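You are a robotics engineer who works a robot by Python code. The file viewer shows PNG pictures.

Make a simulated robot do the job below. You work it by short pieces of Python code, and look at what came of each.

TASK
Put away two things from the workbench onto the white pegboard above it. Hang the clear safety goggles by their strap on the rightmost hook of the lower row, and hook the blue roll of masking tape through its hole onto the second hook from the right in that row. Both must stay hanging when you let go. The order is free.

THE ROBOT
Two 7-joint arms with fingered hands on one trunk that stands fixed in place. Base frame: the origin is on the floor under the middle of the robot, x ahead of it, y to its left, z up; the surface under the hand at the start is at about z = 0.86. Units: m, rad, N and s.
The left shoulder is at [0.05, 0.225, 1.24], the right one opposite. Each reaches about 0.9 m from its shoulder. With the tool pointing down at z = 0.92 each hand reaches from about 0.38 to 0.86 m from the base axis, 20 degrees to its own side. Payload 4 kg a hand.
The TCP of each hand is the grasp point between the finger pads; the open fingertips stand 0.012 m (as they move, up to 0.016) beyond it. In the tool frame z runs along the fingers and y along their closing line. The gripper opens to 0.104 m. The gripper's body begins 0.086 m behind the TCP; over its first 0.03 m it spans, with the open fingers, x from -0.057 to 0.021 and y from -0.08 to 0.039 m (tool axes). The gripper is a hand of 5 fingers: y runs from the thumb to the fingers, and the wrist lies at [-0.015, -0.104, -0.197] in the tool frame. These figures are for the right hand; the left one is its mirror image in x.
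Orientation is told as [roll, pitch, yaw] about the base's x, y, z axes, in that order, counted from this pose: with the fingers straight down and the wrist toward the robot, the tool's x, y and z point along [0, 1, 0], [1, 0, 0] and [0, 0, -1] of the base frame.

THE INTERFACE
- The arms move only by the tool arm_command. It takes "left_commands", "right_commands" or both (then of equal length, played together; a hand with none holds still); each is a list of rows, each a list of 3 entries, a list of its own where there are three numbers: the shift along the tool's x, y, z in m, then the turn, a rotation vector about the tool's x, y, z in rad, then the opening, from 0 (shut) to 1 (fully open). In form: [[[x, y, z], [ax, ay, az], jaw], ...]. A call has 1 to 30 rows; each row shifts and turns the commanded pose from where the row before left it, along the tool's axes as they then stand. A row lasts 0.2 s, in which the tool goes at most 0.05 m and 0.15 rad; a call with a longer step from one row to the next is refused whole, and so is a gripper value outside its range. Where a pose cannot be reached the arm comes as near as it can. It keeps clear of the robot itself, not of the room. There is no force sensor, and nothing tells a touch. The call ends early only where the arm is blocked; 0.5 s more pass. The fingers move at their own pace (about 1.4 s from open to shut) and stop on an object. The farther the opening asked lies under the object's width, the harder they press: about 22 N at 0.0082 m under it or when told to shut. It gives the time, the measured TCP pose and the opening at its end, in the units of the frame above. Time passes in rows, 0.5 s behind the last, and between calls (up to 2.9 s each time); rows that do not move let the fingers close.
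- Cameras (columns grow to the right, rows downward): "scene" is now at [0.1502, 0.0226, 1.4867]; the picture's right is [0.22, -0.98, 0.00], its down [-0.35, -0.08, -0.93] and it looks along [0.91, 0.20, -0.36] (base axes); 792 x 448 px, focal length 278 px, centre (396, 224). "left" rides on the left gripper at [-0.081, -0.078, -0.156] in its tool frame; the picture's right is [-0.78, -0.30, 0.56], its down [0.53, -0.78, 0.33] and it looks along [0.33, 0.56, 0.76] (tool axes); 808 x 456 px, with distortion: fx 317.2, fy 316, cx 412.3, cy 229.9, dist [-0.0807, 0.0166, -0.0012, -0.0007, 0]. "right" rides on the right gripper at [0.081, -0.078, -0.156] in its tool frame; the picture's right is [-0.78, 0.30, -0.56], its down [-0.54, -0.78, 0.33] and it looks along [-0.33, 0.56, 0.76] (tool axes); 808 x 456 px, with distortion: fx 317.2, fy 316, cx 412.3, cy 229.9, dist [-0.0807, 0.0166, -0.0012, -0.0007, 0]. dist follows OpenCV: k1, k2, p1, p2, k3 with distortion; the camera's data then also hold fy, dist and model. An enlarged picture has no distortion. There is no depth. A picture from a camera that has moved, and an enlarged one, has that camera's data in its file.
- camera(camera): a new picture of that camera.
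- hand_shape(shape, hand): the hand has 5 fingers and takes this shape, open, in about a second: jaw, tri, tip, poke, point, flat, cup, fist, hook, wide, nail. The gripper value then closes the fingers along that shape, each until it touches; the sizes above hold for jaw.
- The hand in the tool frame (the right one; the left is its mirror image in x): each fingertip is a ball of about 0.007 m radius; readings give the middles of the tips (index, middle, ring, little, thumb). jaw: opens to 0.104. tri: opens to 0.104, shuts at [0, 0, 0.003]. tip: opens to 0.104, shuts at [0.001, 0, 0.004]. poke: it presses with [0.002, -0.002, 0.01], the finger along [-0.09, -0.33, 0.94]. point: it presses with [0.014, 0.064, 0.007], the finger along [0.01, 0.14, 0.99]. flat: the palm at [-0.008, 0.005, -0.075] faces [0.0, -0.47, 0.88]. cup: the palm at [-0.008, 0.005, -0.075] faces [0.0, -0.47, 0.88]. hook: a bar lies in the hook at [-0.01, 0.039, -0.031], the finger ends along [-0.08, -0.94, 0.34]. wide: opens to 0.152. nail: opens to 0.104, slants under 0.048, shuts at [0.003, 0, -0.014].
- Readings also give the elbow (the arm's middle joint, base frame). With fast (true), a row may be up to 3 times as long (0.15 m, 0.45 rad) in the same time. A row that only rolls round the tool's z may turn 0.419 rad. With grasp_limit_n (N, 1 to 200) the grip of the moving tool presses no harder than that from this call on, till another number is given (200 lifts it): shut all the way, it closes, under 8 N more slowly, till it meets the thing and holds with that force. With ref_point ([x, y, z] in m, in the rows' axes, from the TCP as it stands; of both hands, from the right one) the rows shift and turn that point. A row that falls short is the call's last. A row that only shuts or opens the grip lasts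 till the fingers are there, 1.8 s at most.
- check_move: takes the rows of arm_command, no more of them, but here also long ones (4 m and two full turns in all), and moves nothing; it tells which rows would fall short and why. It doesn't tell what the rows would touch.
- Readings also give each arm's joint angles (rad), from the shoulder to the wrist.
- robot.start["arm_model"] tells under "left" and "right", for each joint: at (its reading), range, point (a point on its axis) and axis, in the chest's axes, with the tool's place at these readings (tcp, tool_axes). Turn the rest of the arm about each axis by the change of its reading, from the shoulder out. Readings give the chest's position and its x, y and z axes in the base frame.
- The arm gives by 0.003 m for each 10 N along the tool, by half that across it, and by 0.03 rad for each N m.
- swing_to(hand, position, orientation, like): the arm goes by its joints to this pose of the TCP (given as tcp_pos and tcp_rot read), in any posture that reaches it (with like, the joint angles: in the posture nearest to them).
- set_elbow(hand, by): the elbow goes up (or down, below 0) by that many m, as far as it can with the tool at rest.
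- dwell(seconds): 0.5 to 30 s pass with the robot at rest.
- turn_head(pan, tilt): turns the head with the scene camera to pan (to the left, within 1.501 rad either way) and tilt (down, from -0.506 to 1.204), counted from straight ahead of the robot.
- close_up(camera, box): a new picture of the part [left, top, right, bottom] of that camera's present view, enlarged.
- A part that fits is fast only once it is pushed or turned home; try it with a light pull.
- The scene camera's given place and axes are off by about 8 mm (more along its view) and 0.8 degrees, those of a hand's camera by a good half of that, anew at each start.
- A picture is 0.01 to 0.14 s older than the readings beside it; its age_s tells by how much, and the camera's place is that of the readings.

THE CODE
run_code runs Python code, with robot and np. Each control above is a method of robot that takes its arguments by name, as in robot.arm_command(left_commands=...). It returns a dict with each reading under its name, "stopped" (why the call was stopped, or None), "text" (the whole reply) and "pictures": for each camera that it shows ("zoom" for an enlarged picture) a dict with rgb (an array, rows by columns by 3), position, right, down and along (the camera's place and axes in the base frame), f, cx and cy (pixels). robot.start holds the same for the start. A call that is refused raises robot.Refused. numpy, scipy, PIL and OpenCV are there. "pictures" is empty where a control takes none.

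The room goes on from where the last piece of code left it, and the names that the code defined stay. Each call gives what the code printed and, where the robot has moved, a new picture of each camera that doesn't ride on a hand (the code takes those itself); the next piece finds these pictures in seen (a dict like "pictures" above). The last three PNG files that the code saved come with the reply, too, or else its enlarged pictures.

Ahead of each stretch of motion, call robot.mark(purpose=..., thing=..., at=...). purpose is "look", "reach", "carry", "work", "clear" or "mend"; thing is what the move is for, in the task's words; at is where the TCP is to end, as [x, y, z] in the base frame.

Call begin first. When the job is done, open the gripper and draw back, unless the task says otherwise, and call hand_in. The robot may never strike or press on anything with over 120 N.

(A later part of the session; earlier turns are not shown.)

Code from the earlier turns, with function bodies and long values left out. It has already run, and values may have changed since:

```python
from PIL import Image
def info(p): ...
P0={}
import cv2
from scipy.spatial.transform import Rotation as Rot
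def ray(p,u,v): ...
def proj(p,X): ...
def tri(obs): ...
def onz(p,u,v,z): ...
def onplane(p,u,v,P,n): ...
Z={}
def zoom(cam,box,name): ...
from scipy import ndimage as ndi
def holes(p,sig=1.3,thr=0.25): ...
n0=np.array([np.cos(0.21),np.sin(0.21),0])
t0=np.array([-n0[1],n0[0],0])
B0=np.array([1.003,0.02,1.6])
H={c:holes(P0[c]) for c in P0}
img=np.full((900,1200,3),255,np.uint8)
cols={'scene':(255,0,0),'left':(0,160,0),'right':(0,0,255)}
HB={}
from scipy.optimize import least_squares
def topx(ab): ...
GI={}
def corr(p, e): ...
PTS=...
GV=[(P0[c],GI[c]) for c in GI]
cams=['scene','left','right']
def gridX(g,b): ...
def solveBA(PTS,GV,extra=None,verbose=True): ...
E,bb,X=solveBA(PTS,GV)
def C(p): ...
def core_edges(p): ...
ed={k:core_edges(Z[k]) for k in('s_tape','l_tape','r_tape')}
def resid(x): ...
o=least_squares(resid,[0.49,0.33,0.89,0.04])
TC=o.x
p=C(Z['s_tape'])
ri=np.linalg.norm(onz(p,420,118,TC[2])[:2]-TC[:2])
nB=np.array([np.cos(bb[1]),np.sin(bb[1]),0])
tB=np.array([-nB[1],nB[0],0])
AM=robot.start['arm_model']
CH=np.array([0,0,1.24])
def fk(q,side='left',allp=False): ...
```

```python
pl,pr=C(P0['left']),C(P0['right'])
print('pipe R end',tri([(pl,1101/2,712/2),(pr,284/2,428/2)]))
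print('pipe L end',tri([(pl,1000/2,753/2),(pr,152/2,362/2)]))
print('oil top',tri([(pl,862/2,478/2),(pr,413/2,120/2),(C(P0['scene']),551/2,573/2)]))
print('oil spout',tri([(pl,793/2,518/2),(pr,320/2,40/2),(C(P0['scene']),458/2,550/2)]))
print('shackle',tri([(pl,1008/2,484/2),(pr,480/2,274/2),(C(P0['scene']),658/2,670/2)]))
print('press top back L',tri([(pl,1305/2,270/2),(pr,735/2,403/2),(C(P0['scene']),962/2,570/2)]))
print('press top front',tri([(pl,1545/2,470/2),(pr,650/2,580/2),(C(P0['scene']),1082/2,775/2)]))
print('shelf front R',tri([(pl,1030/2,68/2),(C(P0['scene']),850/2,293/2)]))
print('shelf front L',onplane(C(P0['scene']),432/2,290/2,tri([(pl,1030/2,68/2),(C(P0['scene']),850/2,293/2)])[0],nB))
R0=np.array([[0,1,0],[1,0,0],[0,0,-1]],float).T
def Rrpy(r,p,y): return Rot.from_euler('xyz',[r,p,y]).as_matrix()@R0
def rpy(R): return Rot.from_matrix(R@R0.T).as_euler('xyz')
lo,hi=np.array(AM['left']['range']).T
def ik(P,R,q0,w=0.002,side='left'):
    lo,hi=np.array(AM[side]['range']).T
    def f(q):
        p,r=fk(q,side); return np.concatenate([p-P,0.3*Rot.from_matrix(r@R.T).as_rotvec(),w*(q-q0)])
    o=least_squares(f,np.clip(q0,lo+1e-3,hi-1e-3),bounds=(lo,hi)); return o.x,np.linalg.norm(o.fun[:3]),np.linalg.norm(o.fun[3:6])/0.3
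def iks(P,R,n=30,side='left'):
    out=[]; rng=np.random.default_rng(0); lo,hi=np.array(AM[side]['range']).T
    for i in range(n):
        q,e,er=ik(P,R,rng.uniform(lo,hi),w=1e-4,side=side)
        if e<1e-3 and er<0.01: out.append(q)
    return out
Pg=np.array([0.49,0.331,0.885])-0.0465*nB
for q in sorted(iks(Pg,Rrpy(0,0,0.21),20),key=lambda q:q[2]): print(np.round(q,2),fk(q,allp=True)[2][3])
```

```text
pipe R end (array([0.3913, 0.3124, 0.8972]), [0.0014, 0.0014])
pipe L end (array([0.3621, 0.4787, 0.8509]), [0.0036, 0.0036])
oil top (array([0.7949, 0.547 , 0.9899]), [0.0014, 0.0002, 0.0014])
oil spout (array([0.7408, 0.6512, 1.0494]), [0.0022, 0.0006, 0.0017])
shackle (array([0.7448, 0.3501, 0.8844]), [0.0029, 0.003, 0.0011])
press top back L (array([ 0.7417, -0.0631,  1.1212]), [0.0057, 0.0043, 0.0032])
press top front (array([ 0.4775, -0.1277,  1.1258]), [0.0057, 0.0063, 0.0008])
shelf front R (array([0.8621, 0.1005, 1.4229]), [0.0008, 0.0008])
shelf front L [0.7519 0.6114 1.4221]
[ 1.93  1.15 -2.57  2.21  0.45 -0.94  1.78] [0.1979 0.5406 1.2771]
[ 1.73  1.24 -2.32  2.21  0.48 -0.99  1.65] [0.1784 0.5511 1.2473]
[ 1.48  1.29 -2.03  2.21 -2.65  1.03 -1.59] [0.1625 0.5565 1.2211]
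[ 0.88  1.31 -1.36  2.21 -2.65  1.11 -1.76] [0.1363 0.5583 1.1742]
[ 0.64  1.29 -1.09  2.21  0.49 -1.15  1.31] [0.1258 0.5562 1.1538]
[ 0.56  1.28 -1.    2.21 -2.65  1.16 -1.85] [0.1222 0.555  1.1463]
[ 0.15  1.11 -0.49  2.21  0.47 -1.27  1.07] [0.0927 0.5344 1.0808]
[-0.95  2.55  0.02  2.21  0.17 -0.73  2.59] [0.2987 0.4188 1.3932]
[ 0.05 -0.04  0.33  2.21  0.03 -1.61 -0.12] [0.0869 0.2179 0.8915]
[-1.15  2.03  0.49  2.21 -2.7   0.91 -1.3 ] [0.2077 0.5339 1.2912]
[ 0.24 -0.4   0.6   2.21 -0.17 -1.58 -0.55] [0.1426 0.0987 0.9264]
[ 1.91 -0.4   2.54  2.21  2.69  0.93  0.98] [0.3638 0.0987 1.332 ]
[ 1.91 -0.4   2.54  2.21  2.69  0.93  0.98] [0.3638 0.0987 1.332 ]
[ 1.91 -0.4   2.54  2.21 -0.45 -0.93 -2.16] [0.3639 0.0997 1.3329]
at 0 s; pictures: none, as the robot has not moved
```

```python
from scipy.interpolate import PchipInterpolator
last=robot.start
def pose(r=None,side='left'):
    r=r or last
    return np.array(r[side+'_tcp_pos']),Rrpy(*r[side+'_tcp_rot'])
def mkpath(wps,vs=0.045,ws=0.135,start=None,smooth=0.0,ease=True,n=None):
    # wps: list of (P,R); returns dense list of poses, corners rounded
    P,R=start or pose(); W=[(P,R)]+list(wps); D=[]
    for (p0,r0),(p1,r1) in zip(W[:-1],W[1:]):
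        rv=Rot.from_matrix(r0.T@r1).as_rotvec(); L=max(np.linalg.norm(p1-p0)/vs,np.linalg.norm(rv)/ws,0.05)
        m=max(2,int(L*20))
        for k in range(m): D.append((p0+(p1-p0)*k/m,r0@Rot.from_rotvec(rv*k/m).as_matrix()))
    D.append(W[-1])
    PP=np.array([d[0] for d in D]); QQ=Rot.from_matrix(np.array([d[1] for d in D])).as_quat()
    for i in range(1,len(QQ)):
        if QQ[i]@QQ[i-1]<0: QQ[i]*=-1
    if smooth>0:
        def sm(A):
            k=min(len(A)-1,int(smooth*20*4)); B=np.concatenate([2*A[0]-A[k:0:-1],A,2*A[-1]-A[-2:-k-2:-1]])
            return ndi.gaussian_filter1d(B,smooth*20,axis=0,mode='nearest')[k:k+len(A)]
        PP=sm(PP); QQ=sm(QQ)
    N=n or int(np.ceil((len(D)-1)/20+(1.5 if ease else 0)))
    w=np.ones(N)
    if ease and N>=4: w[0]=0.55; w[-1]=0.35; w[-2]=0.7
    s=np.cumsum(w)/w.sum()*(len(D)-1); out=[]
    for si in s:
        i=min(int(si),len(D)-2); f=si-i
        out.append((PP[i]*(1-f)+PP[i+1]*f,Rot.from_quat(QQ[i]*(1-f)+QQ[i+1]*f).as_matrix()))
    return out
def mkrows(path,jaw,start=None):
    P,R=start or pose(); rows=[]
    jaw=np.broadcast_to(jaw,(len(path),))
    for (p,r),j in zip(path,jaw):
        rows.append([(R.T@(p-P)).round(5).tolist(),Rot.from_matrix(R.T@r).as_rotvec().round(5).tolist(),float(j)]); P,R=p,r
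    return rows
def show(r):
    global last; last=r
    print({k:r[k] for k in('stopped','time_s','left_tcp_pos','left_tcp_rot','left_grip_width','left_joint angles','left_elbow')}); print('tips',r['left_fingertips'])
yawT=np.radians(-30); aT=np.array([np.cos(yawT),np.sin(yawT),0])
RT=Rrpy(0,0,yawT); PgT=np.array([0.491,0.332,0.884])-0.0463*aT
Ph=PgT+[0,0,0.085]
path=mkpath([(Ph,RT)]); rows=mkrows(path,np.linspace(1,0.45,len(path)))
print(len(rows)); c=robot.check_move(left_commands=rows); print(c['text'])
q=np.array(last['left_joint angles'])
for p,r in path:
    q,e,er=ik(p,r,q); print(p,np.round(q,2),fk(q,allp=True)[2][3],round(e,4))
```

```text
18
every row is in reach
left fingertips at the last pose, as now bent (base frame): [[0.499, 0.321, 0.964], [0.508, 0.335, 0.963], [0.517, 0.349, 0.967], [0.522, 0.364, 0.986], [0.4, 0.384, 0.965]]
[0.4019 0.2332 1.6329] [ 2.9   0.38 -1.97  0.82  2.01 -1.96  0.52] [0.1372 0.3363 1.5608] 0.0
[0.4049 0.2408 1.5916] [ 2.91  0.52 -1.97  1.09  2.03 -1.87  0.61] [0.1293 0.3826 1.5429] 0.0
[0.408  0.2484 1.5502] [ 2.91  0.64 -1.97  1.29  2.03 -1.8   0.66] [0.1251 0.4186 1.5224] 0.0
[0.411  0.256  1.5088] [ 2.9   0.74 -1.97  1.46  2.02 -1.73  0.69] [0.1228 0.4484 1.5001] 0.0
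[0.4141 0.2636 1.4675] [ 2.88  0.84 -1.99  1.61  2.   -1.66  0.7 ] [0.1212 0.4739 1.4763] 0.0
[0.4172 0.2712 1.4261] [ 2.86  0.94 -2.    1.74  1.96 -1.6   0.7 ] [0.1199 0.4959 1.4513] 0.0
[0.4202 0.2788 1.3847] [ 2.83  1.02 -2.03  1.85  1.92 -1.54  0.69] [0.1183 0.5147 1.4251] 0.0
[0.4233 0.2864 1.3434] [ 2.8   1.11 -2.05  1.95  1.87 -1.48  0.67] [0.1161 0.5308 1.3981] 0.0
[0.4263 0.294  1.302 ] [ 2.76  1.19 -2.09  2.04  1.82 -1.42  0.64] [0.1128 0.5441 1.3707] 0.0
[0.4294 0.3016 1.2606] [ 2.72  1.28 -2.13  2.1   1.76 -1.36  0.6 ] [0.1082 0.5548 1.3434] 0.0
[0.4324 0.3092 1.2193] [ 2.67  1.35 -2.17  2.15  1.69 -1.29  0.54] [0.1022 0.5629 1.3172] 0.0
[0.4355 0.3168 1.1779] [ 2.61  1.42 -2.22  2.19  1.62 -1.22  0.48] [0.0951 0.5685 1.2932] 0.0
[0.4385 0.3244 1.1365] [ 2.55  1.48 -2.28  2.2   1.56 -1.14  0.4 ] [0.0876 0.572  1.2729] 0.0
[0.4416 0.332  1.0952] [ 2.49  1.52 -2.34  2.2   1.5  -1.05  0.32] [0.081  0.5737 1.2576] 0.0
[0.4446 0.3396 1.0538] [ 2.42  1.54 -2.4   2.18  1.46 -0.94  0.24] [0.077  0.5744 1.2484] 0.0
[0.4477 0.3472 1.0124] [ 2.35  1.54 -2.46  2.14  1.44 -0.82  0.15] [0.078  0.5744 1.2458] 0.0
[0.4498 0.3525 0.9835] [ 2.3   1.52 -2.51  2.1   1.44 -0.73  0.09] [0.0829 0.5739 1.2476] 0.0
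[0.4509 0.3552 0.969 ] [ 2.27  1.51 -2.53  2.08  1.44 -0.68  0.06] [0.0869 0.5735 1.2495] 0.0
at 0 s; pictures: scene
```

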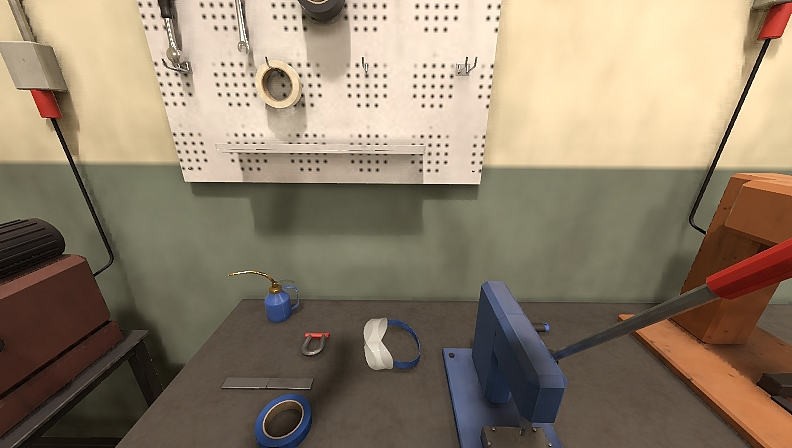

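```python
q0=np.array(last['left_joint angles'])
RH=Rrpy(0,-np.pi/2,bb[1]); PH=np.array([0.860,0.255,1.52])+0.03*nB
for guess in ([0.6,1.0,-1.0,2.1,0.9,-1.0,1.0],[0.3,0.8,-0.7,2.1,0.7,-1.2,0.8],[1.2,1.3,-1.5,2.1,1.2,-0.8,0.8]):
    qh,e,er=ik(Ph,RT,np.array(guess)); print('HOVER',np.round(qh,2),fk(qh,allp=True)[2][3],e)
    for s in np.linspace(0,1,7):
        p,r,pts=fk(q0+(qh-q0)*s,allp=True); print('   ',p,np.degrees(rpy(r)).round(0),pts[3])
    q=qh
    for p,r in mkpath([(PH-0.12*nB,RH),(PH,RH)],start=(Ph,RT))[::2]+[(PH,RH)]:
        q,e,er=ik(p,r,q); print('  >',p,np.round(q,2),fk(q,allp=True)[2][3],round(e,4))
```

```text
HOVER [ 0.68  1.52 -0.89  2.08  1.41 -0.76  0.04] [0.0805 0.5738 1.2224] 3.0870534222997776e-05
    [0.4009 0.228  1.6544] [ 0. -0. 12.] [0.1456 0.3021 1.5683]
    [0.5421 0.252  1.5041] [-0.  8. -1.] [0.2409 0.3699 1.4958]
    [0.6106 0.2703 1.3383] [ -5.  11. -11.] [0.2874 0.4323 1.3935]
    [0.6185 0.292  1.1896] [-10.  10. -18.] [0.278  0.4862 1.2914]
    [0.5834 0.3201 1.0758] [-11.   6. -20.] [0.2229 0.5292 1.219 ]
    [0.5226 0.3468 1.0035] [ -7.   2. -23.] [0.1467 0.559  1.1953]
    [0.4509 0.3551 0.969 ] [  0.   0. -30.] [0.0805 0.5738 1.2224]
  > [0.4628 0.3507 0.9894] [ 0.7   1.53 -0.87  2.1   1.37 -0.75  0.1 ] [0.08   0.5739 1.2246] 0.0
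  > [0.506  0.3347 1.0635] [ 0.78  1.5  -0.79  2.14  1.19 -0.73  0.32] [0.0877 0.573  1.2218] 0.0
  > [0.5492 0.3187 1.1377] [ 0.85  1.4  -0.7   2.15  0.96 -0.78  0.52] [0.1146 0.5676 1.2037] 0.0
  > [0.5924 0.3027 1.2118] [ 0.94  1.24 -0.64  2.12  0.72 -0.86  0.64] [0.1616 0.5515 1.1781] 0.0
  > [0.6356 0.2866 1.2859] [ 1.04  1.04 -0.62  2.05  0.46 -0.93  0.71] [0.2199 0.5206 1.1586] 0.0
  > [0.6788 0.2706 1.3601] [ 1.13  0.83 -0.62  1.91  0.18 -0.92  0.75] [0.2781 0.476  1.1514] 0.0
  > [0.722  0.2546 1.4342] [ 1.23  0.62 -0.62  1.71 -0.13 -0.83  0.82] [0.3298 0.4194 1.1573] 0.0
  > [0.7652 0.2385 1.5083] [ 1.34  0.4  -0.59  1.41 -0.54 -0.68  1.01] [0.3715 0.3515 1.1804] 0.0
  > [0.8443 0.2516 1.52  ] [ 1.47  0.26 -0.57  0.95 -0.92 -0.45  1.36] [0.3909 0.3049 1.2241] 0.0
  > [0.8893 0.2613 1.52  ] [ 1.65  0.2  -0.77  0.53 -1.31 -0.4   1.96] [0.3936 0.2792 1.2832] 0.0001
  > [0.8893 0.2613 1.52  ] [ 1.65  0.2  -0.77  0.53 -1.32 -0.4   1.96] [0.3936 0.2791 1.2834] 0.0
HOVER [-0.01  1.19  0.02  2.08  1.28 -1.12 -0.06] [0.069  0.5501 1.1102] 4.37992015370249e-05
    [0.4009 0.228  1.6544] [ 0. -0. 12.] [0.1456 0.3021 1.5683]
    [0.5453 0.2036 1.4765] [-1. 14. -8.] [0.2719 0.3517 1.48  ]
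    [0.5995 0.1908 1.3016] [-11.  17. -25.] [0.3336 0.4004 1.3482]
    [0.5983 0.2063 1.1591] [-20.  12. -32.] [0.3205 0.4465 1.2148]
    [0.5646 0.2531 1.0536] [-21.   5. -30.] [0.2479 0.4881 1.1197]
    [0.5098 0.314  0.9895] [-14.   1. -27.] [0.1506 0.5232 1.0856]
    [0.4509 0.3551 0.969 ] [  0.   0. -30.] [0.069  0.5501 1.1102]
  > [0.4628 0.3507 0.9894] [ 0.02  1.18  0.03  2.1   1.25 -1.11 -0.02] [0.0732 0.5494 1.1093] 0.0
  > [0.506  0.3347 1.0635] [ 0.2   1.13  0.01  2.14  1.12 -1.1   0.11] [0.0997 0.5421 1.099 ] 0.0
  > [0.5492 0.3187 1.1377] [ 0.43  1.03 -0.06  2.15  0.94 -1.12  0.22] [0.1442 0.5242 1.0836] 0.0
  > [0.5924 0.3027 1.2118] [ 0.64  0.89 -0.15  2.12  0.72 -1.13  0.29] [0.1998 0.4947 1.0736] 0.0
  > [0.6356 0.2866 1.2859] [ 0.82  0.73 -0.22  2.05  0.47 -1.09  0.33] [0.2561 0.4549 1.0741] 0.0
  > [0.6788 0.2706 1.3601] [ 0.96  0.56 -0.28  1.91  0.2  -0.98  0.36] [0.3068 0.4062 1.0847] 0.0
  > [0.722  0.2546 1.4342] [ 1.09  0.38 -0.3   1.71 -0.1  -0.8   0.43] [0.3495 0.3481 1.1057] 0.0
  > [0.7652 0.2385 1.5083] [ 1.23  0.15 -0.22  1.41 -0.5  -0.54  0.57] [0.3828 0.2739 1.1413] 0.0
  > [0.8443 0.2516 1.52  ] [ 1.4  -0.05  0.1   0.95 -0.91 -0.16  0.67] [0.3979 0.2099 1.2001] 0.0001
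  > [0.8893 0.2613 1.52  ] [ 1.61  0.13 -0.47  0.53 -1.58 -0.32  1.93] [0.3972 0.2622 1.2708] 0.0002
  > [0.8893 0.2613 1.52  ] [ 1.61  0.13 -0.47  0.53 -1.58 -0.32  1.93] [0.3972 0.2622 1.2713] 0.0
HOVER [ 1.24  1.53 -1.46  2.08  1.42 -0.74  0.05] [0.0824 0.5739 1.2311] 1.9496857504607375e-05
    [0.4009 0.228  1.6544] [ 0. -0. 12.] [0.1456 0.3021 1.5683]
    [0.5267 0.2736 1.5296] [2. 5. 4.] [0.2177 0.371  1.511 ]
    [0.5984 0.3075 1.3814] [ 1.  8. -5.] [0.2568 0.4337 1.4312]
    [0.6162 0.3317 1.2353] [ -1.   8. -12.] [0.2565 0.4875 1.3464]
    [0.5889 0.3482 1.1112] [ -2.   6. -19.] [0.219  0.53   1.2755]
    [0.5292 0.3571 1.0211] [ -2.   3. -24.] [0.1554 0.5593 1.2342]
    [0.4509 0.3551 0.969 ] [  0.   0. -30.] [0.0824 0.5739 1.2311]
  > [0.4628 0.3507 0.9894] [ 1.26  1.54 -1.44  2.1   1.38 -0.72  0.1 ] [0.0814 0.5741 1.2326] 0.0
  > [0.506  0.3347 1.0635] [ 1.33  1.52 -1.36  2.14  1.2  -0.69  0.34] [0.088  0.5734 1.2349] 0.0
  > [0.5492 0.3187 1.1377] [ 1.38  1.45 -1.28  2.15  0.95 -0.7   0.6 ] [0.111  0.5701 1.2341] 0.0
  > [0.5924 0.3027 1.2118] [ 1.41  1.34 -1.2   2.12  0.68 -0.75  0.83] [0.149  0.5611 1.231 ] 0.0
  > [0.6356 0.2866 1.2859] [ 1.42  1.18 -1.12  2.05  0.41 -0.83  0.98] [0.1985 0.5423 1.2265] 0.0
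  > [0.6788 0.2706 1.3601] [ 1.44  1.   -1.06  1.91  0.15 -0.88  1.08] [0.253  0.5103 1.2235] 0.0
  > [0.722  0.2546 1.4342] [ 1.48  0.8  -1.02  1.71 -0.14 -0.87  1.18] [0.3061 0.4639 1.2263] 0.0
  > [0.7652 0.2385 1.5083] [ 1.54  0.58 -1.    1.41 -0.49 -0.82  1.35] [0.3521 0.4029 1.2423] 0.0
  > [0.8443 0.2516 1.52  ] [ 1.62  0.4  -1.02  0.95 -0.77 -0.6   1.64] [0.3783 0.3449 1.2674] 0.0
  > [0.8893 0.2613 1.52  ] [ 1.73  0.25 -1.12  0.53 -1.05 -0.49  2.04] [0.3882 0.2928 1.3022] 0.0001
  > [0.8893 0.2613 1.52  ] [ 1.73  0.25 -1.13  0.53 -1.05 -0.49  2.04] [0.3883 0.2927 1.3023] 0.0
at 0 s; pictures: none, as the robot has not moved
```

```python
chain=[(Ph,RT),(PgT,RT),(PgT+[0,0,0.06],RT),(PH-0.12*nB,RH),(PH,RH),(PH+0.01*nB,RH),(PH+0.02*nB,RH),(PH+0.03*nB,RH)]
c=robot.check_move(left_commands=mkrows(chain,0.4)); print(c['text']); print([k for k in c])
```

```text
left hand would fall short: row 7, 8 (row 7: the arm is stretched; short by 0.006 m and 0.0 rad; no clear posture reaches the last pose from here)
left fingertips at the last pose, as now bent (base frame): [[0.924, 0.263, 1.577], [0.921, 0.28, 1.578], [0.913, 0.295, 1.579], [0.892, 0.306, 1.576], [0.921, 0.268, 1.46]]
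['stopped', 'text', 'left hand would fall short', 'left fingertips at the last pose, as now bent (base frame)', 'pictures']
at 0 s; pictures: scene
```

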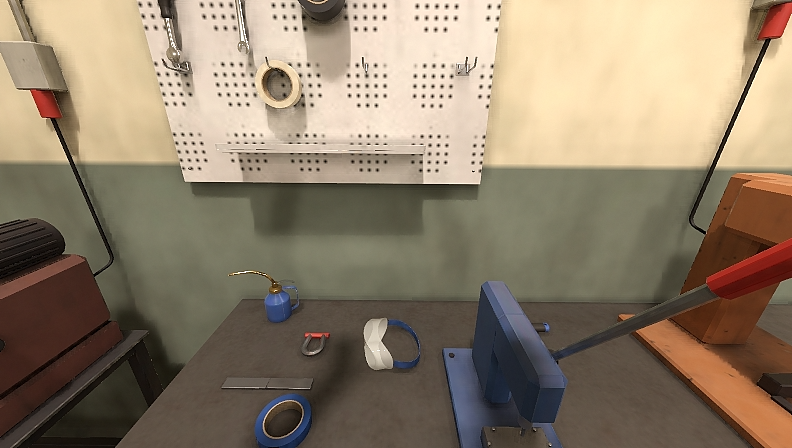

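```python
robot.mark(purpose='reach',thing='blue roll of masking tape',at=PgT.round(3).tolist())
r=robot.hand_shape(shape='tri',hand='left'); show(r)
path=mkpath([(Ph,RT)]); rows=mkrows(path,np.linspace(0.97,0.45,len(path)))
r=robot.arm_command(left_commands=rows); show(r)
def snap(cam,name,scale=2):
    p=robot.camera(camera=cam)['pictures'][cam]; p['cam']=cam; Z[name]=p
    Image.fromarray(p['rgb']).resize((p['rgb'].shape[1]*scale,p['rgb'].shape[0]*scale),Image.LANCZOS).save(name+'.png'); return p
def zoom(cam,box,name):
    p=robot.close_up(camera=cam,box=[int(b) for b in box])['pictures']['zoom']; p['cam']=cam; Z[name]=p
    Image.fromarray(p['rgb']).save(name+'.png'); return p
snap('left','l1'); snap('right','r1')
```

```text
{'stopped': None, 'time_s': 0.9, 'left_tcp_pos': [0.4002, 0.229, 1.6556], 'left_tcp_rot': [0.0, -0.002, 0.212], 'left_grip_width': 0.1021, 'left_joint angles': [2.882, 0.274, -1.988, 0.63, 1.993, -2.011, 0.447], 'left_elbow': [0.1439, 0.302, 1.5702]}
tips [[-0.0078, 0.0582, 0.0023], [0.0091, 0.0591, 0.0048], [0.0256, -0.0066, -0.0498], [0.0369, -0.0101, -0.0558], [-0.0001, -0.059, 0.0022]]
{'stopped': None, 'time_s': 5.0, 'left_tcp_pos': [0.4522, 0.3556, 0.9671], 'left_tcp_rot': [0.002, -0.003, -0.524], 'left_grip_width': 0.0479, 'left_joint angles': [1.911, 1.518, -2.161, 2.072, 1.428, -0.696, 0.054], 'left_elbow': [0.0883, 0.5755, 1.2413]}
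tips [[-0.0091, 0.03, 0.0042], [0.0093, 0.031, 0.0039], [0.0247, -0.0071, -0.0549], [0.0376, -0.0075, -0.0625], [-0.0005, -0.0307, 0.0022]]
at 5 s; pictures: scene, l1.png, r1.png
```

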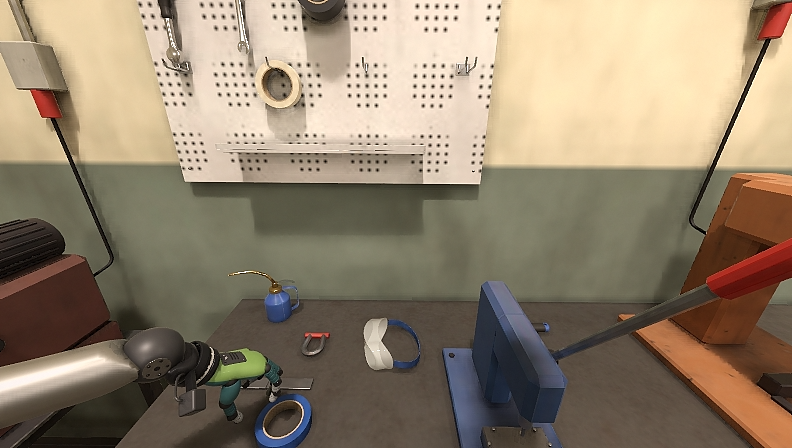

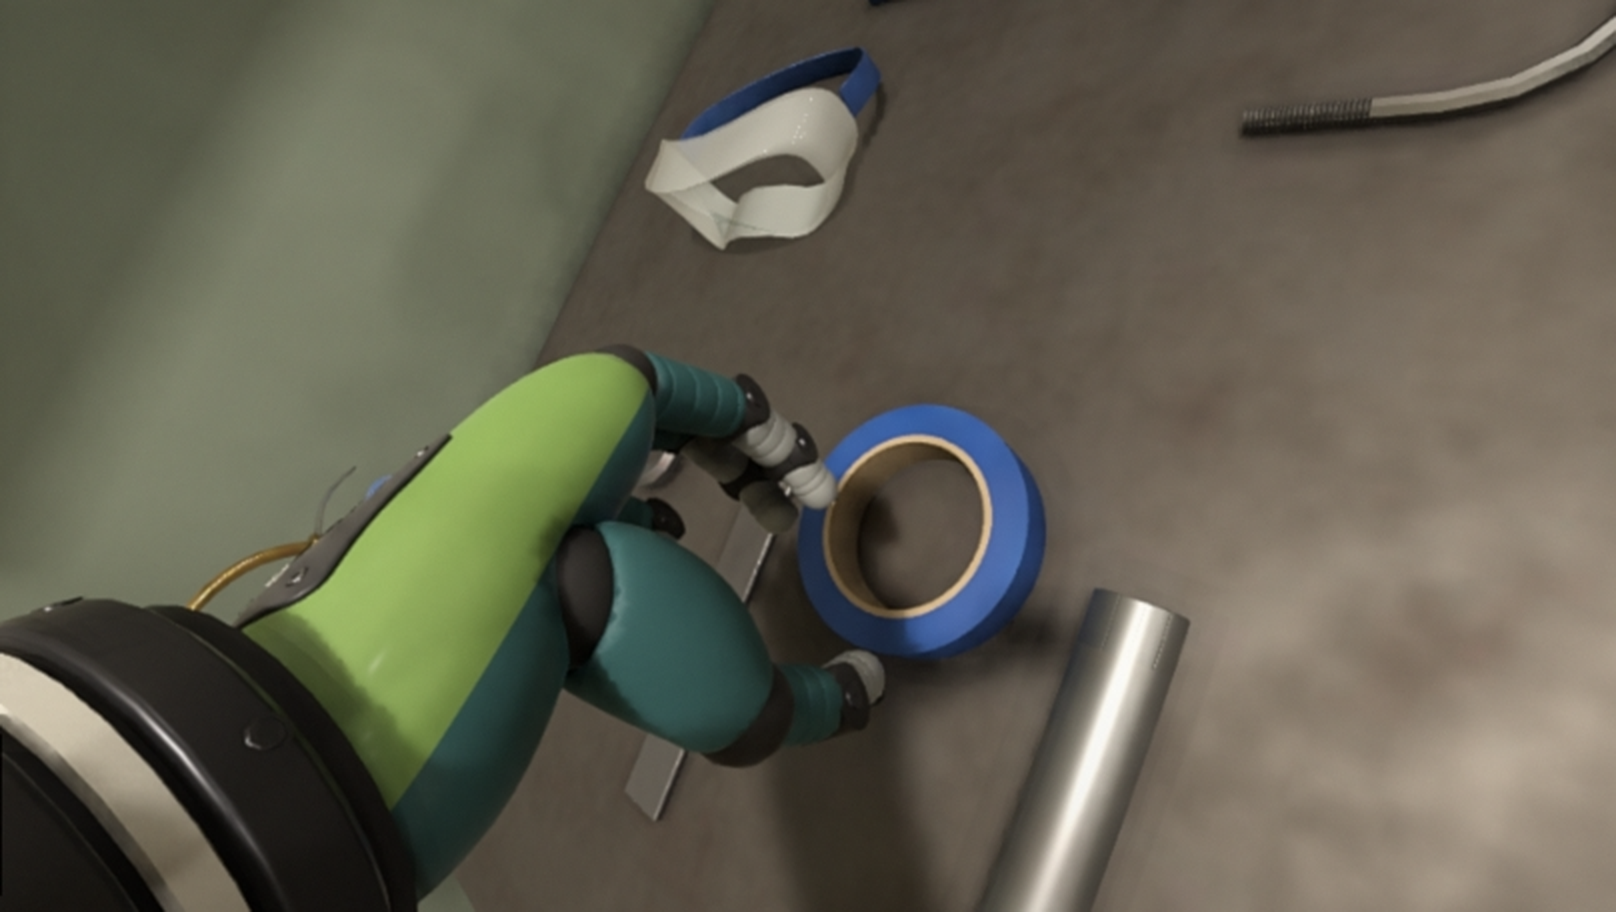

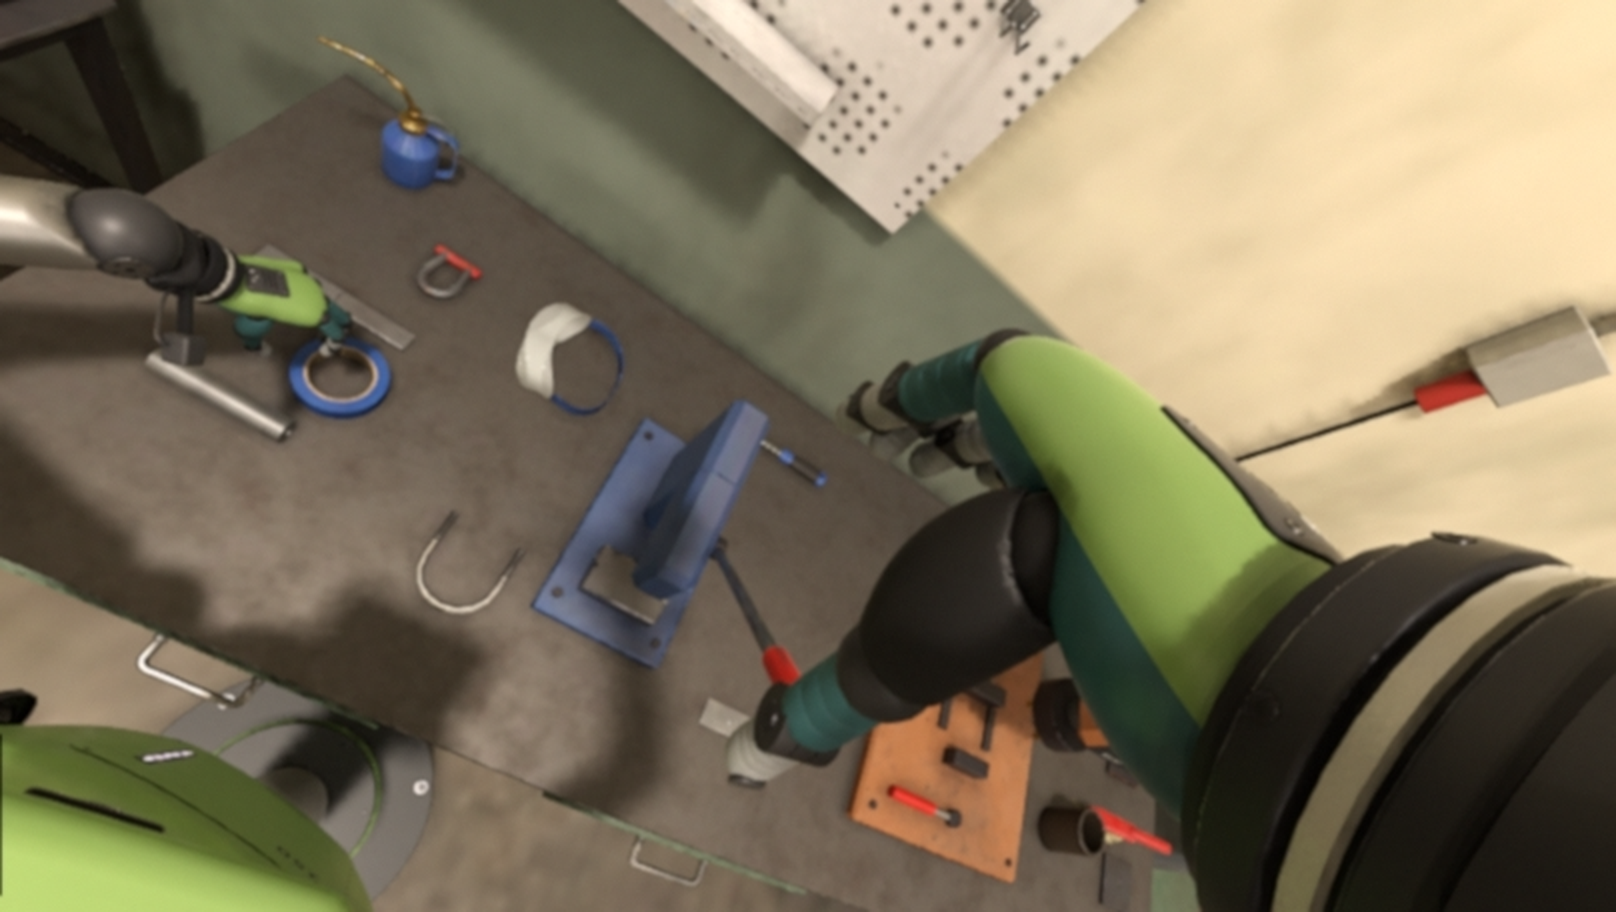

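```python
zoom('left',[295,10,505,130],'l1_gog')
zoom('left',[330,190,590,338],'l1_tape')
zoom('scene',[150,335,350,448],'s1_hand')
```

```text
at 5 s; pictures: l1_gog.png, l1_tape.png, s1_hand.png
```

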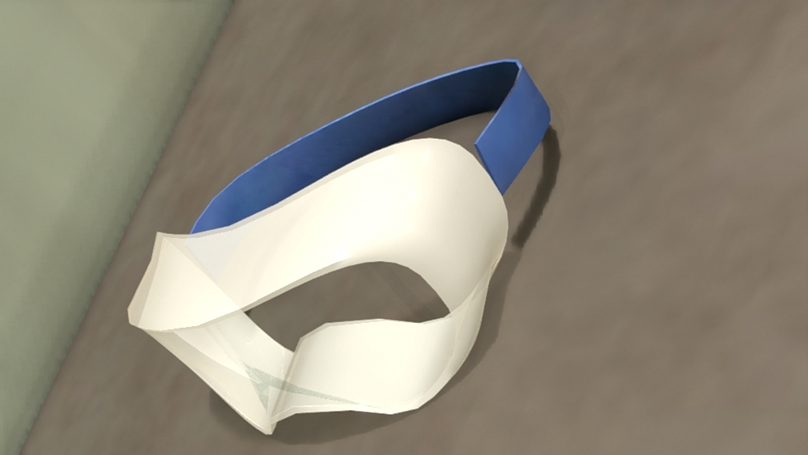

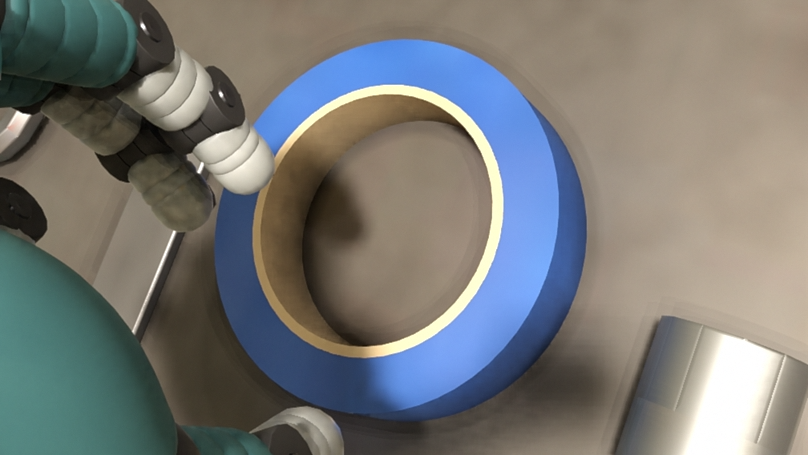

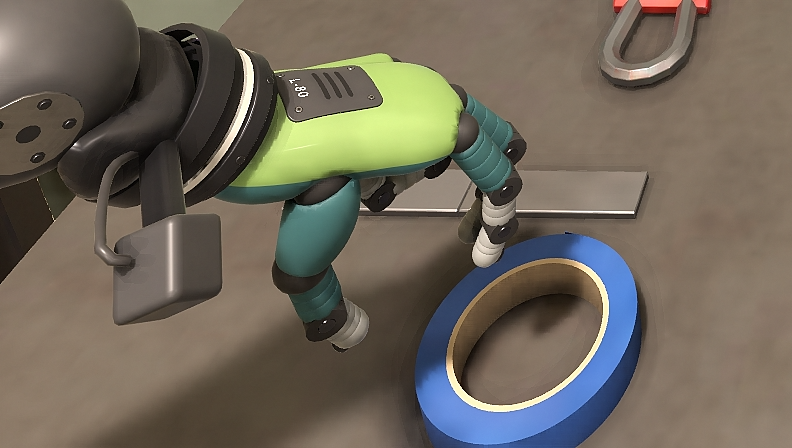

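```python
PTS['snt'].append((Z['l1_gog'],476,143)); PTS['snb'].append((Z['l1_gog'],502,193))
PTS['tapec']=None
P1,R1=pose(); tips1=P1+np.array(last['left_fingertips'])@R1.T
KN=[(Z['l1_tape'],246,166,tips1[0],4),(Z['l1_tape'],185,203,tips1[1],5),(Z['s1_hand'],488,252,tips1[0],2.5),(Z['s1_hand'],353,326,tips1[4],3)]
for p,u,v,Xk,s_ in KN: print(proj(C(p),Xk),u,v)
a=Z['l1_tape']['rgb'].astype(int); blue=((a[...,2]-a[...,0])>35)
# radial scan for core outer edge
pts=[]
for th in np.radians(np.arange(-130,170,6)):
    for rr in np.arange(90,200,0.5):
        u,v=378+rr*np.cos(th),220+rr*np.sin(th)
        if blue[int(v),int(u)]: pts.append((u,v)); break
CE={k:ed[k][0][::20] for k in ed}; CE['l1_tape']=np.array(pts)
PTS['tapec']=[(Z['s_tape'],378,241),(Z['r_tape'],415,223),(Z['l_tape'],391,222)]
PTS['tapeR']=PTS['tapec']
def solveBA(PTS,GV,KN,verbose=True):
    names=[k for k in PTS if not k.startswith('tape')]
    x0=np.concatenate([np.zeros(18),bb,TC]+[tri(PTS[k])[0] for k in names])
    def res(x):
        E={c:x[6*i:6*i+6] for i,c in enumerate(cams)}; b=x[18:24]; tc=x[24:28]; X=x[28:].reshape(-1,3); r=[]
        cache={}
        def CC(p):
            if id(p) not in cache: cache[id(p)]=corr(p,E[p['cam']])
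            return cache[id(p)]
        r+= [E['scene']/np.array([.005,.005,.008,.008,.008,.008])]
        for c in ('left','right'): r+=[E[c]/np.array([.003,.003,.004,.005,.005,.005])]
        for p,g in GV: r.append(((proj(CC(p),gridX(g,b))-g[:,:2])/(0.5*max(1,p['f']/600))).ravel())
        for k,Xk in zip(names,X):
            for p,u,v in PTS[k]: r.append((proj(CC(p),Xk)[0]-[u,v])/max(0.8,p['f']/700))
        for p,u,v,Xk,s_ in KN: r.append((proj(CC(p),Xk)[0]-[u,v])/s_)
        for k,e in CE.items():
            p=CC(Z[k]); d=((e[:,0:1]-p['cx'])*p['right']+(e[:,1:2]-p['cy'])*p['down'])/p['f']+p['along']
            q=p['position']+d*((tc[2]-p['position'][2])/d[:,2:3])
            r.append((np.linalg.norm(q[:,:2]-tc[:2],axis=1)-tc[3])/0.0015)
        return np.concatenate(r)
    o=least_squares(res,x0,loss='soft_l1',x_scale=0.01)
    x=o.x; E={c:x[6*i:6*i+6] for i,c in enumerate(cams)}; b=x[18:24]; X=dict(zip(names,x[28:].reshape(-1,3)))
    sd=np.sqrt(np.diag(np.linalg.inv(o.jac.T@o.jac)))
    if verbose:
        print('rms',np.sqrt(np.mean(o.fun**2)))
        for i,c in enumerate(cams): print(c,E[c],sd[6*i:6*i+6])
        print('board',b,sd[18:24]); print('tape',x[24:28],sd[24:28])
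        for i,k in enumerate(names): print(k,X[k],sd[28+3*i:31+3*i])
    return E,b,X,x[24:28]
E,bb,X,TC=solveBA(PTS,GV,KN)
for p,u,v,Xk,s_ in KN: print(proj(C(p),Xk),u,v)
p=C(Z['l1_tape']); ri=np.linalg.norm(onz(p,395,95,TC[2])[:2]-TC[:2]); print('ri',ri,'ro',np.linalg.norm(onz(p,558,210,TC[2])[:2]-TC[:2]))
for z in np.arange(0.858,0.875,0.002): print(round(z,3),np.linalg.norm(onz(p,303,250,z)[:2]-TC[:2])-ri)
```

```text
[[257.3641 174.1576]] 246 166
[[191.6361 213.0024]] 185 203
[[489.0384 266.7411]] 488 252
[[351.8791 343.2641]] 353 326
rms 0.38768788154666955
scene [ 0.0085  0.0028 -0.0104  0.007   0.0041 -0.0063] [0.0017 0.0017 0.0015 0.0013 0.0035 0.0014]
left [ 0.0028  0.0002 -0.0012 -0.0019 -0.0017  0.0058] [0.0006 0.0008 0.0017 0.002  0.0014 0.0028]
right [-0.0005  0.0029 -0.0074  0.003   0.0028 -0.0009] [0.0021 0.0021 0.0018 0.003  0.0019 0.0026]
board [0.9732 0.2124 0.5982 1.7441 0.1773 0.0242] [0.0012 0.0037 0.0024 0.0016 0.0003 0.0001]
tape [0.4884 0.331  0.8851 0.0414] [0.0008 0.0006 0.0014 0.0002]
tipL [0.8992 0.0139 1.6202] [0.0028 0.0019 0.0016]
tipR [ 0.9025 -0.0076  1.6201] [0.0028 0.0019 0.0016]
bendL [0.9064 0.0151 1.6024] [0.0029 0.0019 0.0016]
bendR [ 0.9119 -0.0062  1.6021] [0.0029 0.0019 0.0016]
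plateTR [0.9923 0.0047 1.6212] [0.0034 0.0022 0.0017]
bolt [ 0.7374 -0.0134  0.8914] [0.0025 0.0015 0.0034]
sft [0.8149 0.1812 0.9071] [0.0029 0.0017 0.0036]
sfb [0.8125 0.183  0.8884] [0.0029 0.0017 0.0037]
snt [0.669  0.1295 0.9068] [0.0012 0.0012 0.0015]
snb [0.6691 0.132  0.8872] [0.0011 0.0012 0.0015]
rulerc [0.579  0.3205 0.8639] [0.0019 0.0015 0.0035]
rulerm [0.5554 0.4273 0.8647] [0.0019 0.0019 0.0036]
tab [0.5432 0.3424 0.8873] [0.003  0.0027 0.0052]
[[246.6629 165.2233]] 246 166
[[182.464  203.6538]] 185 203
[[488.073  252.4345]] 488 252
[[352.2898 327.1664]] 353 326
ri 0.03788120118128319 ro 0.055825848296952155
0.858 0.0009968657900965017
0.86 -0.00023560300454600336
0.862 -0.0014583132835303617
0.864 -0.0026702484305434065
0.866 -0.00387025655323682
0.868 -0.005057029517037237
0.87 -0.006229078559405604
0.872 -0.007384706012632837
0.874 -0.008521972670518498
at 5 s; pictures: none, as the robot has not moved
```

```python
PgT=np.array([TC[0],TC[1],0.877])-0.0462*aT
robot.mark(purpose='reach',thing='blue roll of masking tape',at=PgT.round(3).tolist())
path=mkpath([(PgT,RT)],vs=0.03); rows=mkrows(path,0.45)
rows+=[[[0,0,0],[0,0,0],0.0]]
r=robot.arm_command(left_commands=rows); show(r)
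snap('left','l2'); zoom('scene',[170,335,370,448],'s2_hand')
```

```text
{'stopped': None, 'time_s': 8.7, 'left_tcp_pos': [0.4486, 0.3522, 0.8782], 'left_tcp_rot': [-0.006, 0.004, -0.523], 'left_grip_width': 0.0126, 'left_joint angles': [1.616, 1.428, -2.143, 1.984, 1.241, -0.452, 0.168], 'left_elbow': [0.119, 0.5725, 1.2326]}
tips [[-0.0087, 0.0134, 0.0034], [0.009, 0.0132, 0.0031], [0.0248, -0.0064, -0.0598], [0.0356, -0.0079, -0.067], [0.0003, -0.014, 0.0032]]
at 9 s; pictures: scene, l2.png, s2_hand.png
```

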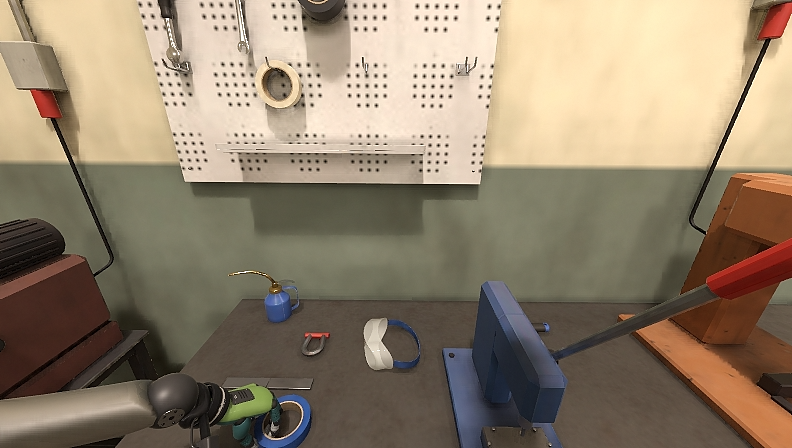

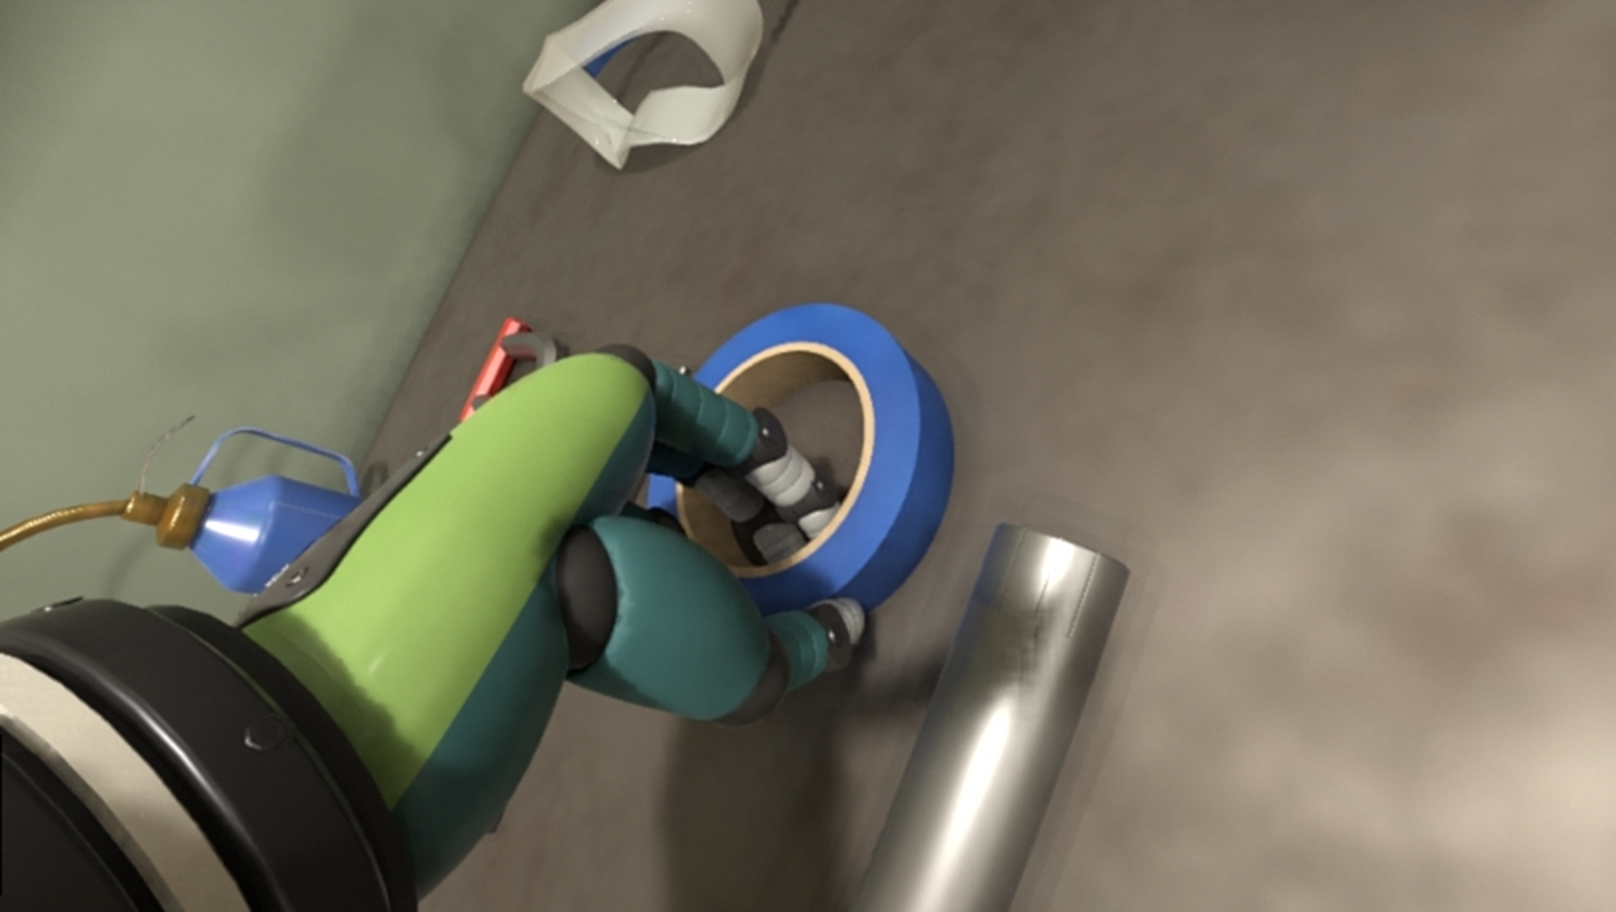

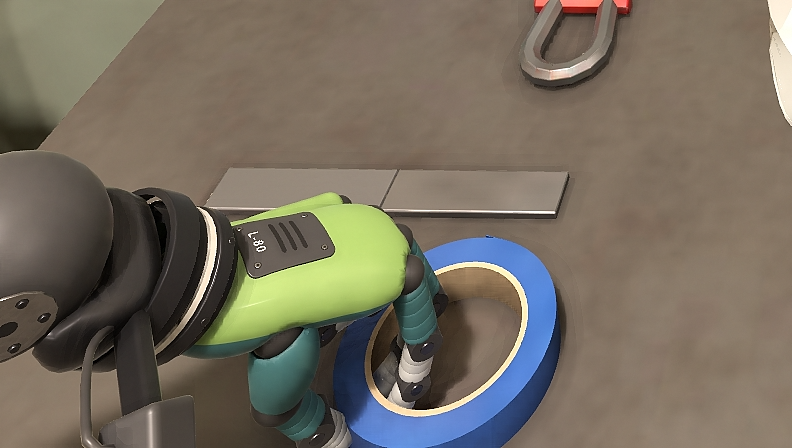

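```python
zoom('left',[240,0,410,96],'l2_gog')
nB=np.array([np.cos(bb[1]),np.sin(bb[1]),0]); tB=np.array([-nB[1],nB[0],0]); UP=np.array([0,0,1.])
def bc(X): X=np.array(X); return np.array([bb[0]-X@nB,X@tB,X[...,2]]).T   # distance from board, along, height
def cb(d,t,z): return nB*(bb[0]-d)+tB*t+UP*z
tip2=onplane(C(Z['s_hook2']),378,175,X['tipL'],nB); bend2=onplane(C(Z['s_hook2']),381,243,X['bendL'],nB)
print(bc(tip2),bc(bend2))
RH=Rrpy(0,-np.pi/2,bb[1]); Ppre=cb(0.145,bc(tip2)[1],1.546)
robot.mark(purpose='carry',thing='blue roll of masking tape',at=cb(0.056,bc(tip2)[1],1.52).round(3).tolist())
P,R=pose()
path=mkpath([(P+[0,0,0.07],R),(Ppre,RH)],smooth=0.7); rows=mkrows(path,0.0); print(len(rows),[np.round(p,3) for p,_ in path[:4]])
c=robot.check_move(left_commands=rows); print(c['text'])
if 'every row' in c['text']:
    r=robot.arm_command(left_commands=rows); show(r)
    snap('left','l3'); zoom('scene',[280,20,480,133],'s3')
```

```text
[0.0912 0.0654 1.6179] [0.0839 0.0659 1.6014]
19 [array([0.449, 0.352, 0.902]), array([0.454, 0.35 , 0.944]), array([0.47 , 0.345, 0.984]), array([0.491, 0.338, 1.021])]
every row is in reach
left fingertips at the last pose, as now bent (base frame): [[0.799, 0.229, 1.559], [0.794, 0.247, 1.559], [0.729, 0.249, 1.539], [0.721, 0.259, 1.538], [0.796, 0.238, 1.532]]
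{'stopped': None, 'time_s': 13.0, 'left_tcp_pos': [0.7922, 0.2387, 1.5476], 'left_tcp_rot': [2.107, -1.563, -1.901], 'left_grip_width': 0.0003, 'left_joint angles': [1.834, 0.557, -1.405, 1.208, -0.45, -0.82, 1.665], 'left_elbow': [0.3463, 0.3925, 1.3233]}
tips [[-0.0097, 0.0016, 0.0029], [0.0097, -0.0052, -0.0011], [0.0249, -0.0039, -0.0647], [0.0373, -0.0056, -0.07], [-0.0003, 0.0091, -0.001]]
at 13 s; pictures: scene, l2_gog.png, l3.png, s3.png
```

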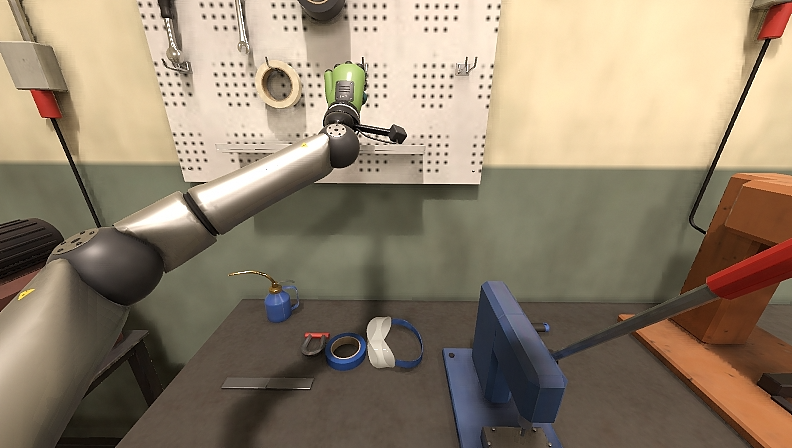

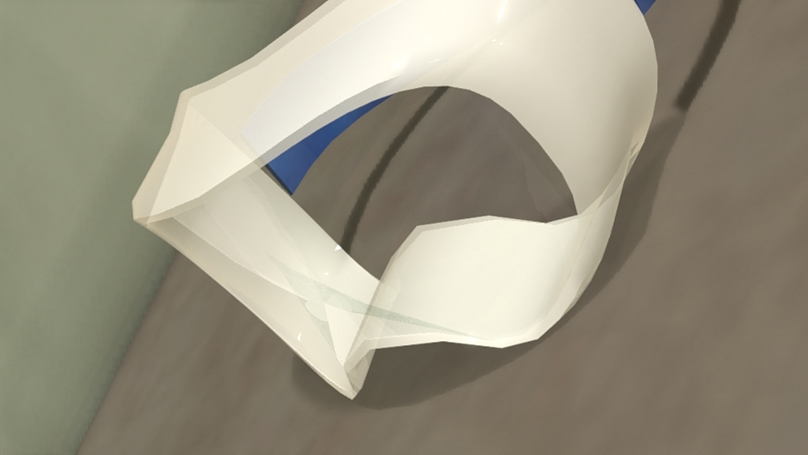

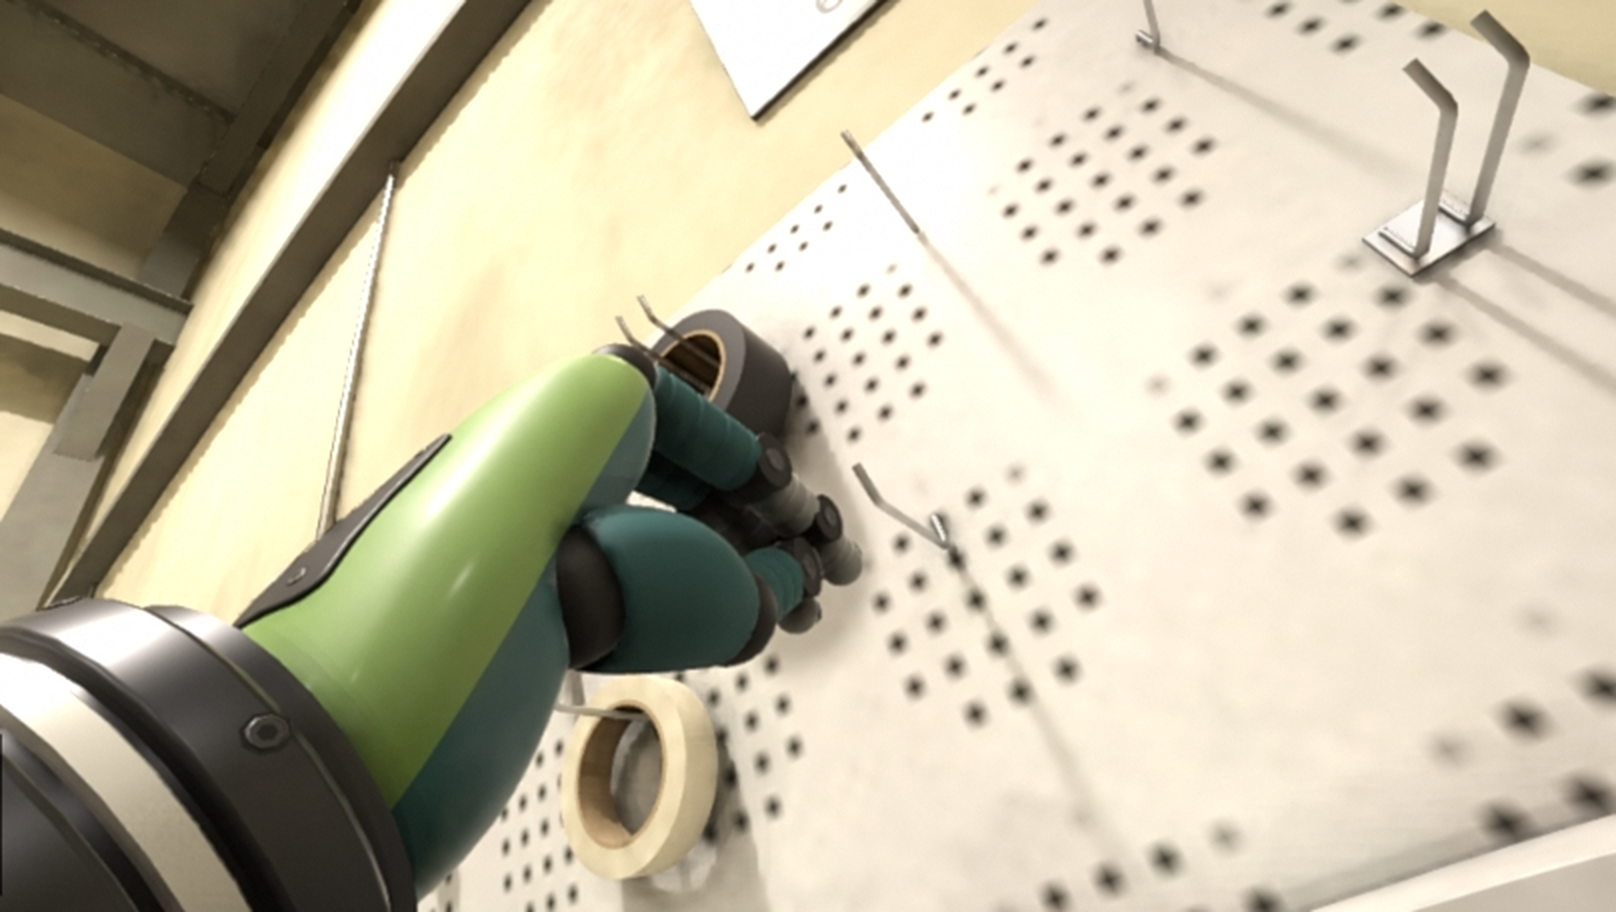

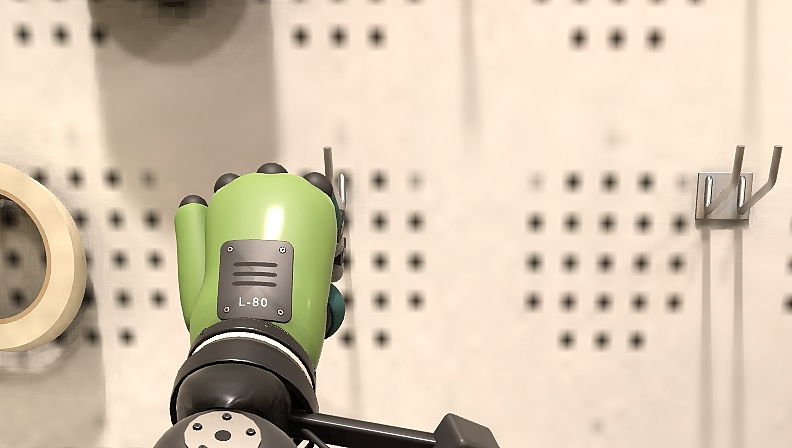

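```python
zoom('scene',[290,305,440,390],'s3_bench')
zoom('right',[190,110,350,200],'r3_bench')
zoom('left',[660,0,808,145],'l3_hook1')
```

```text
at 13 s; pictures: s3_bench.png, r3_bench.png, l3_hook1.png
```

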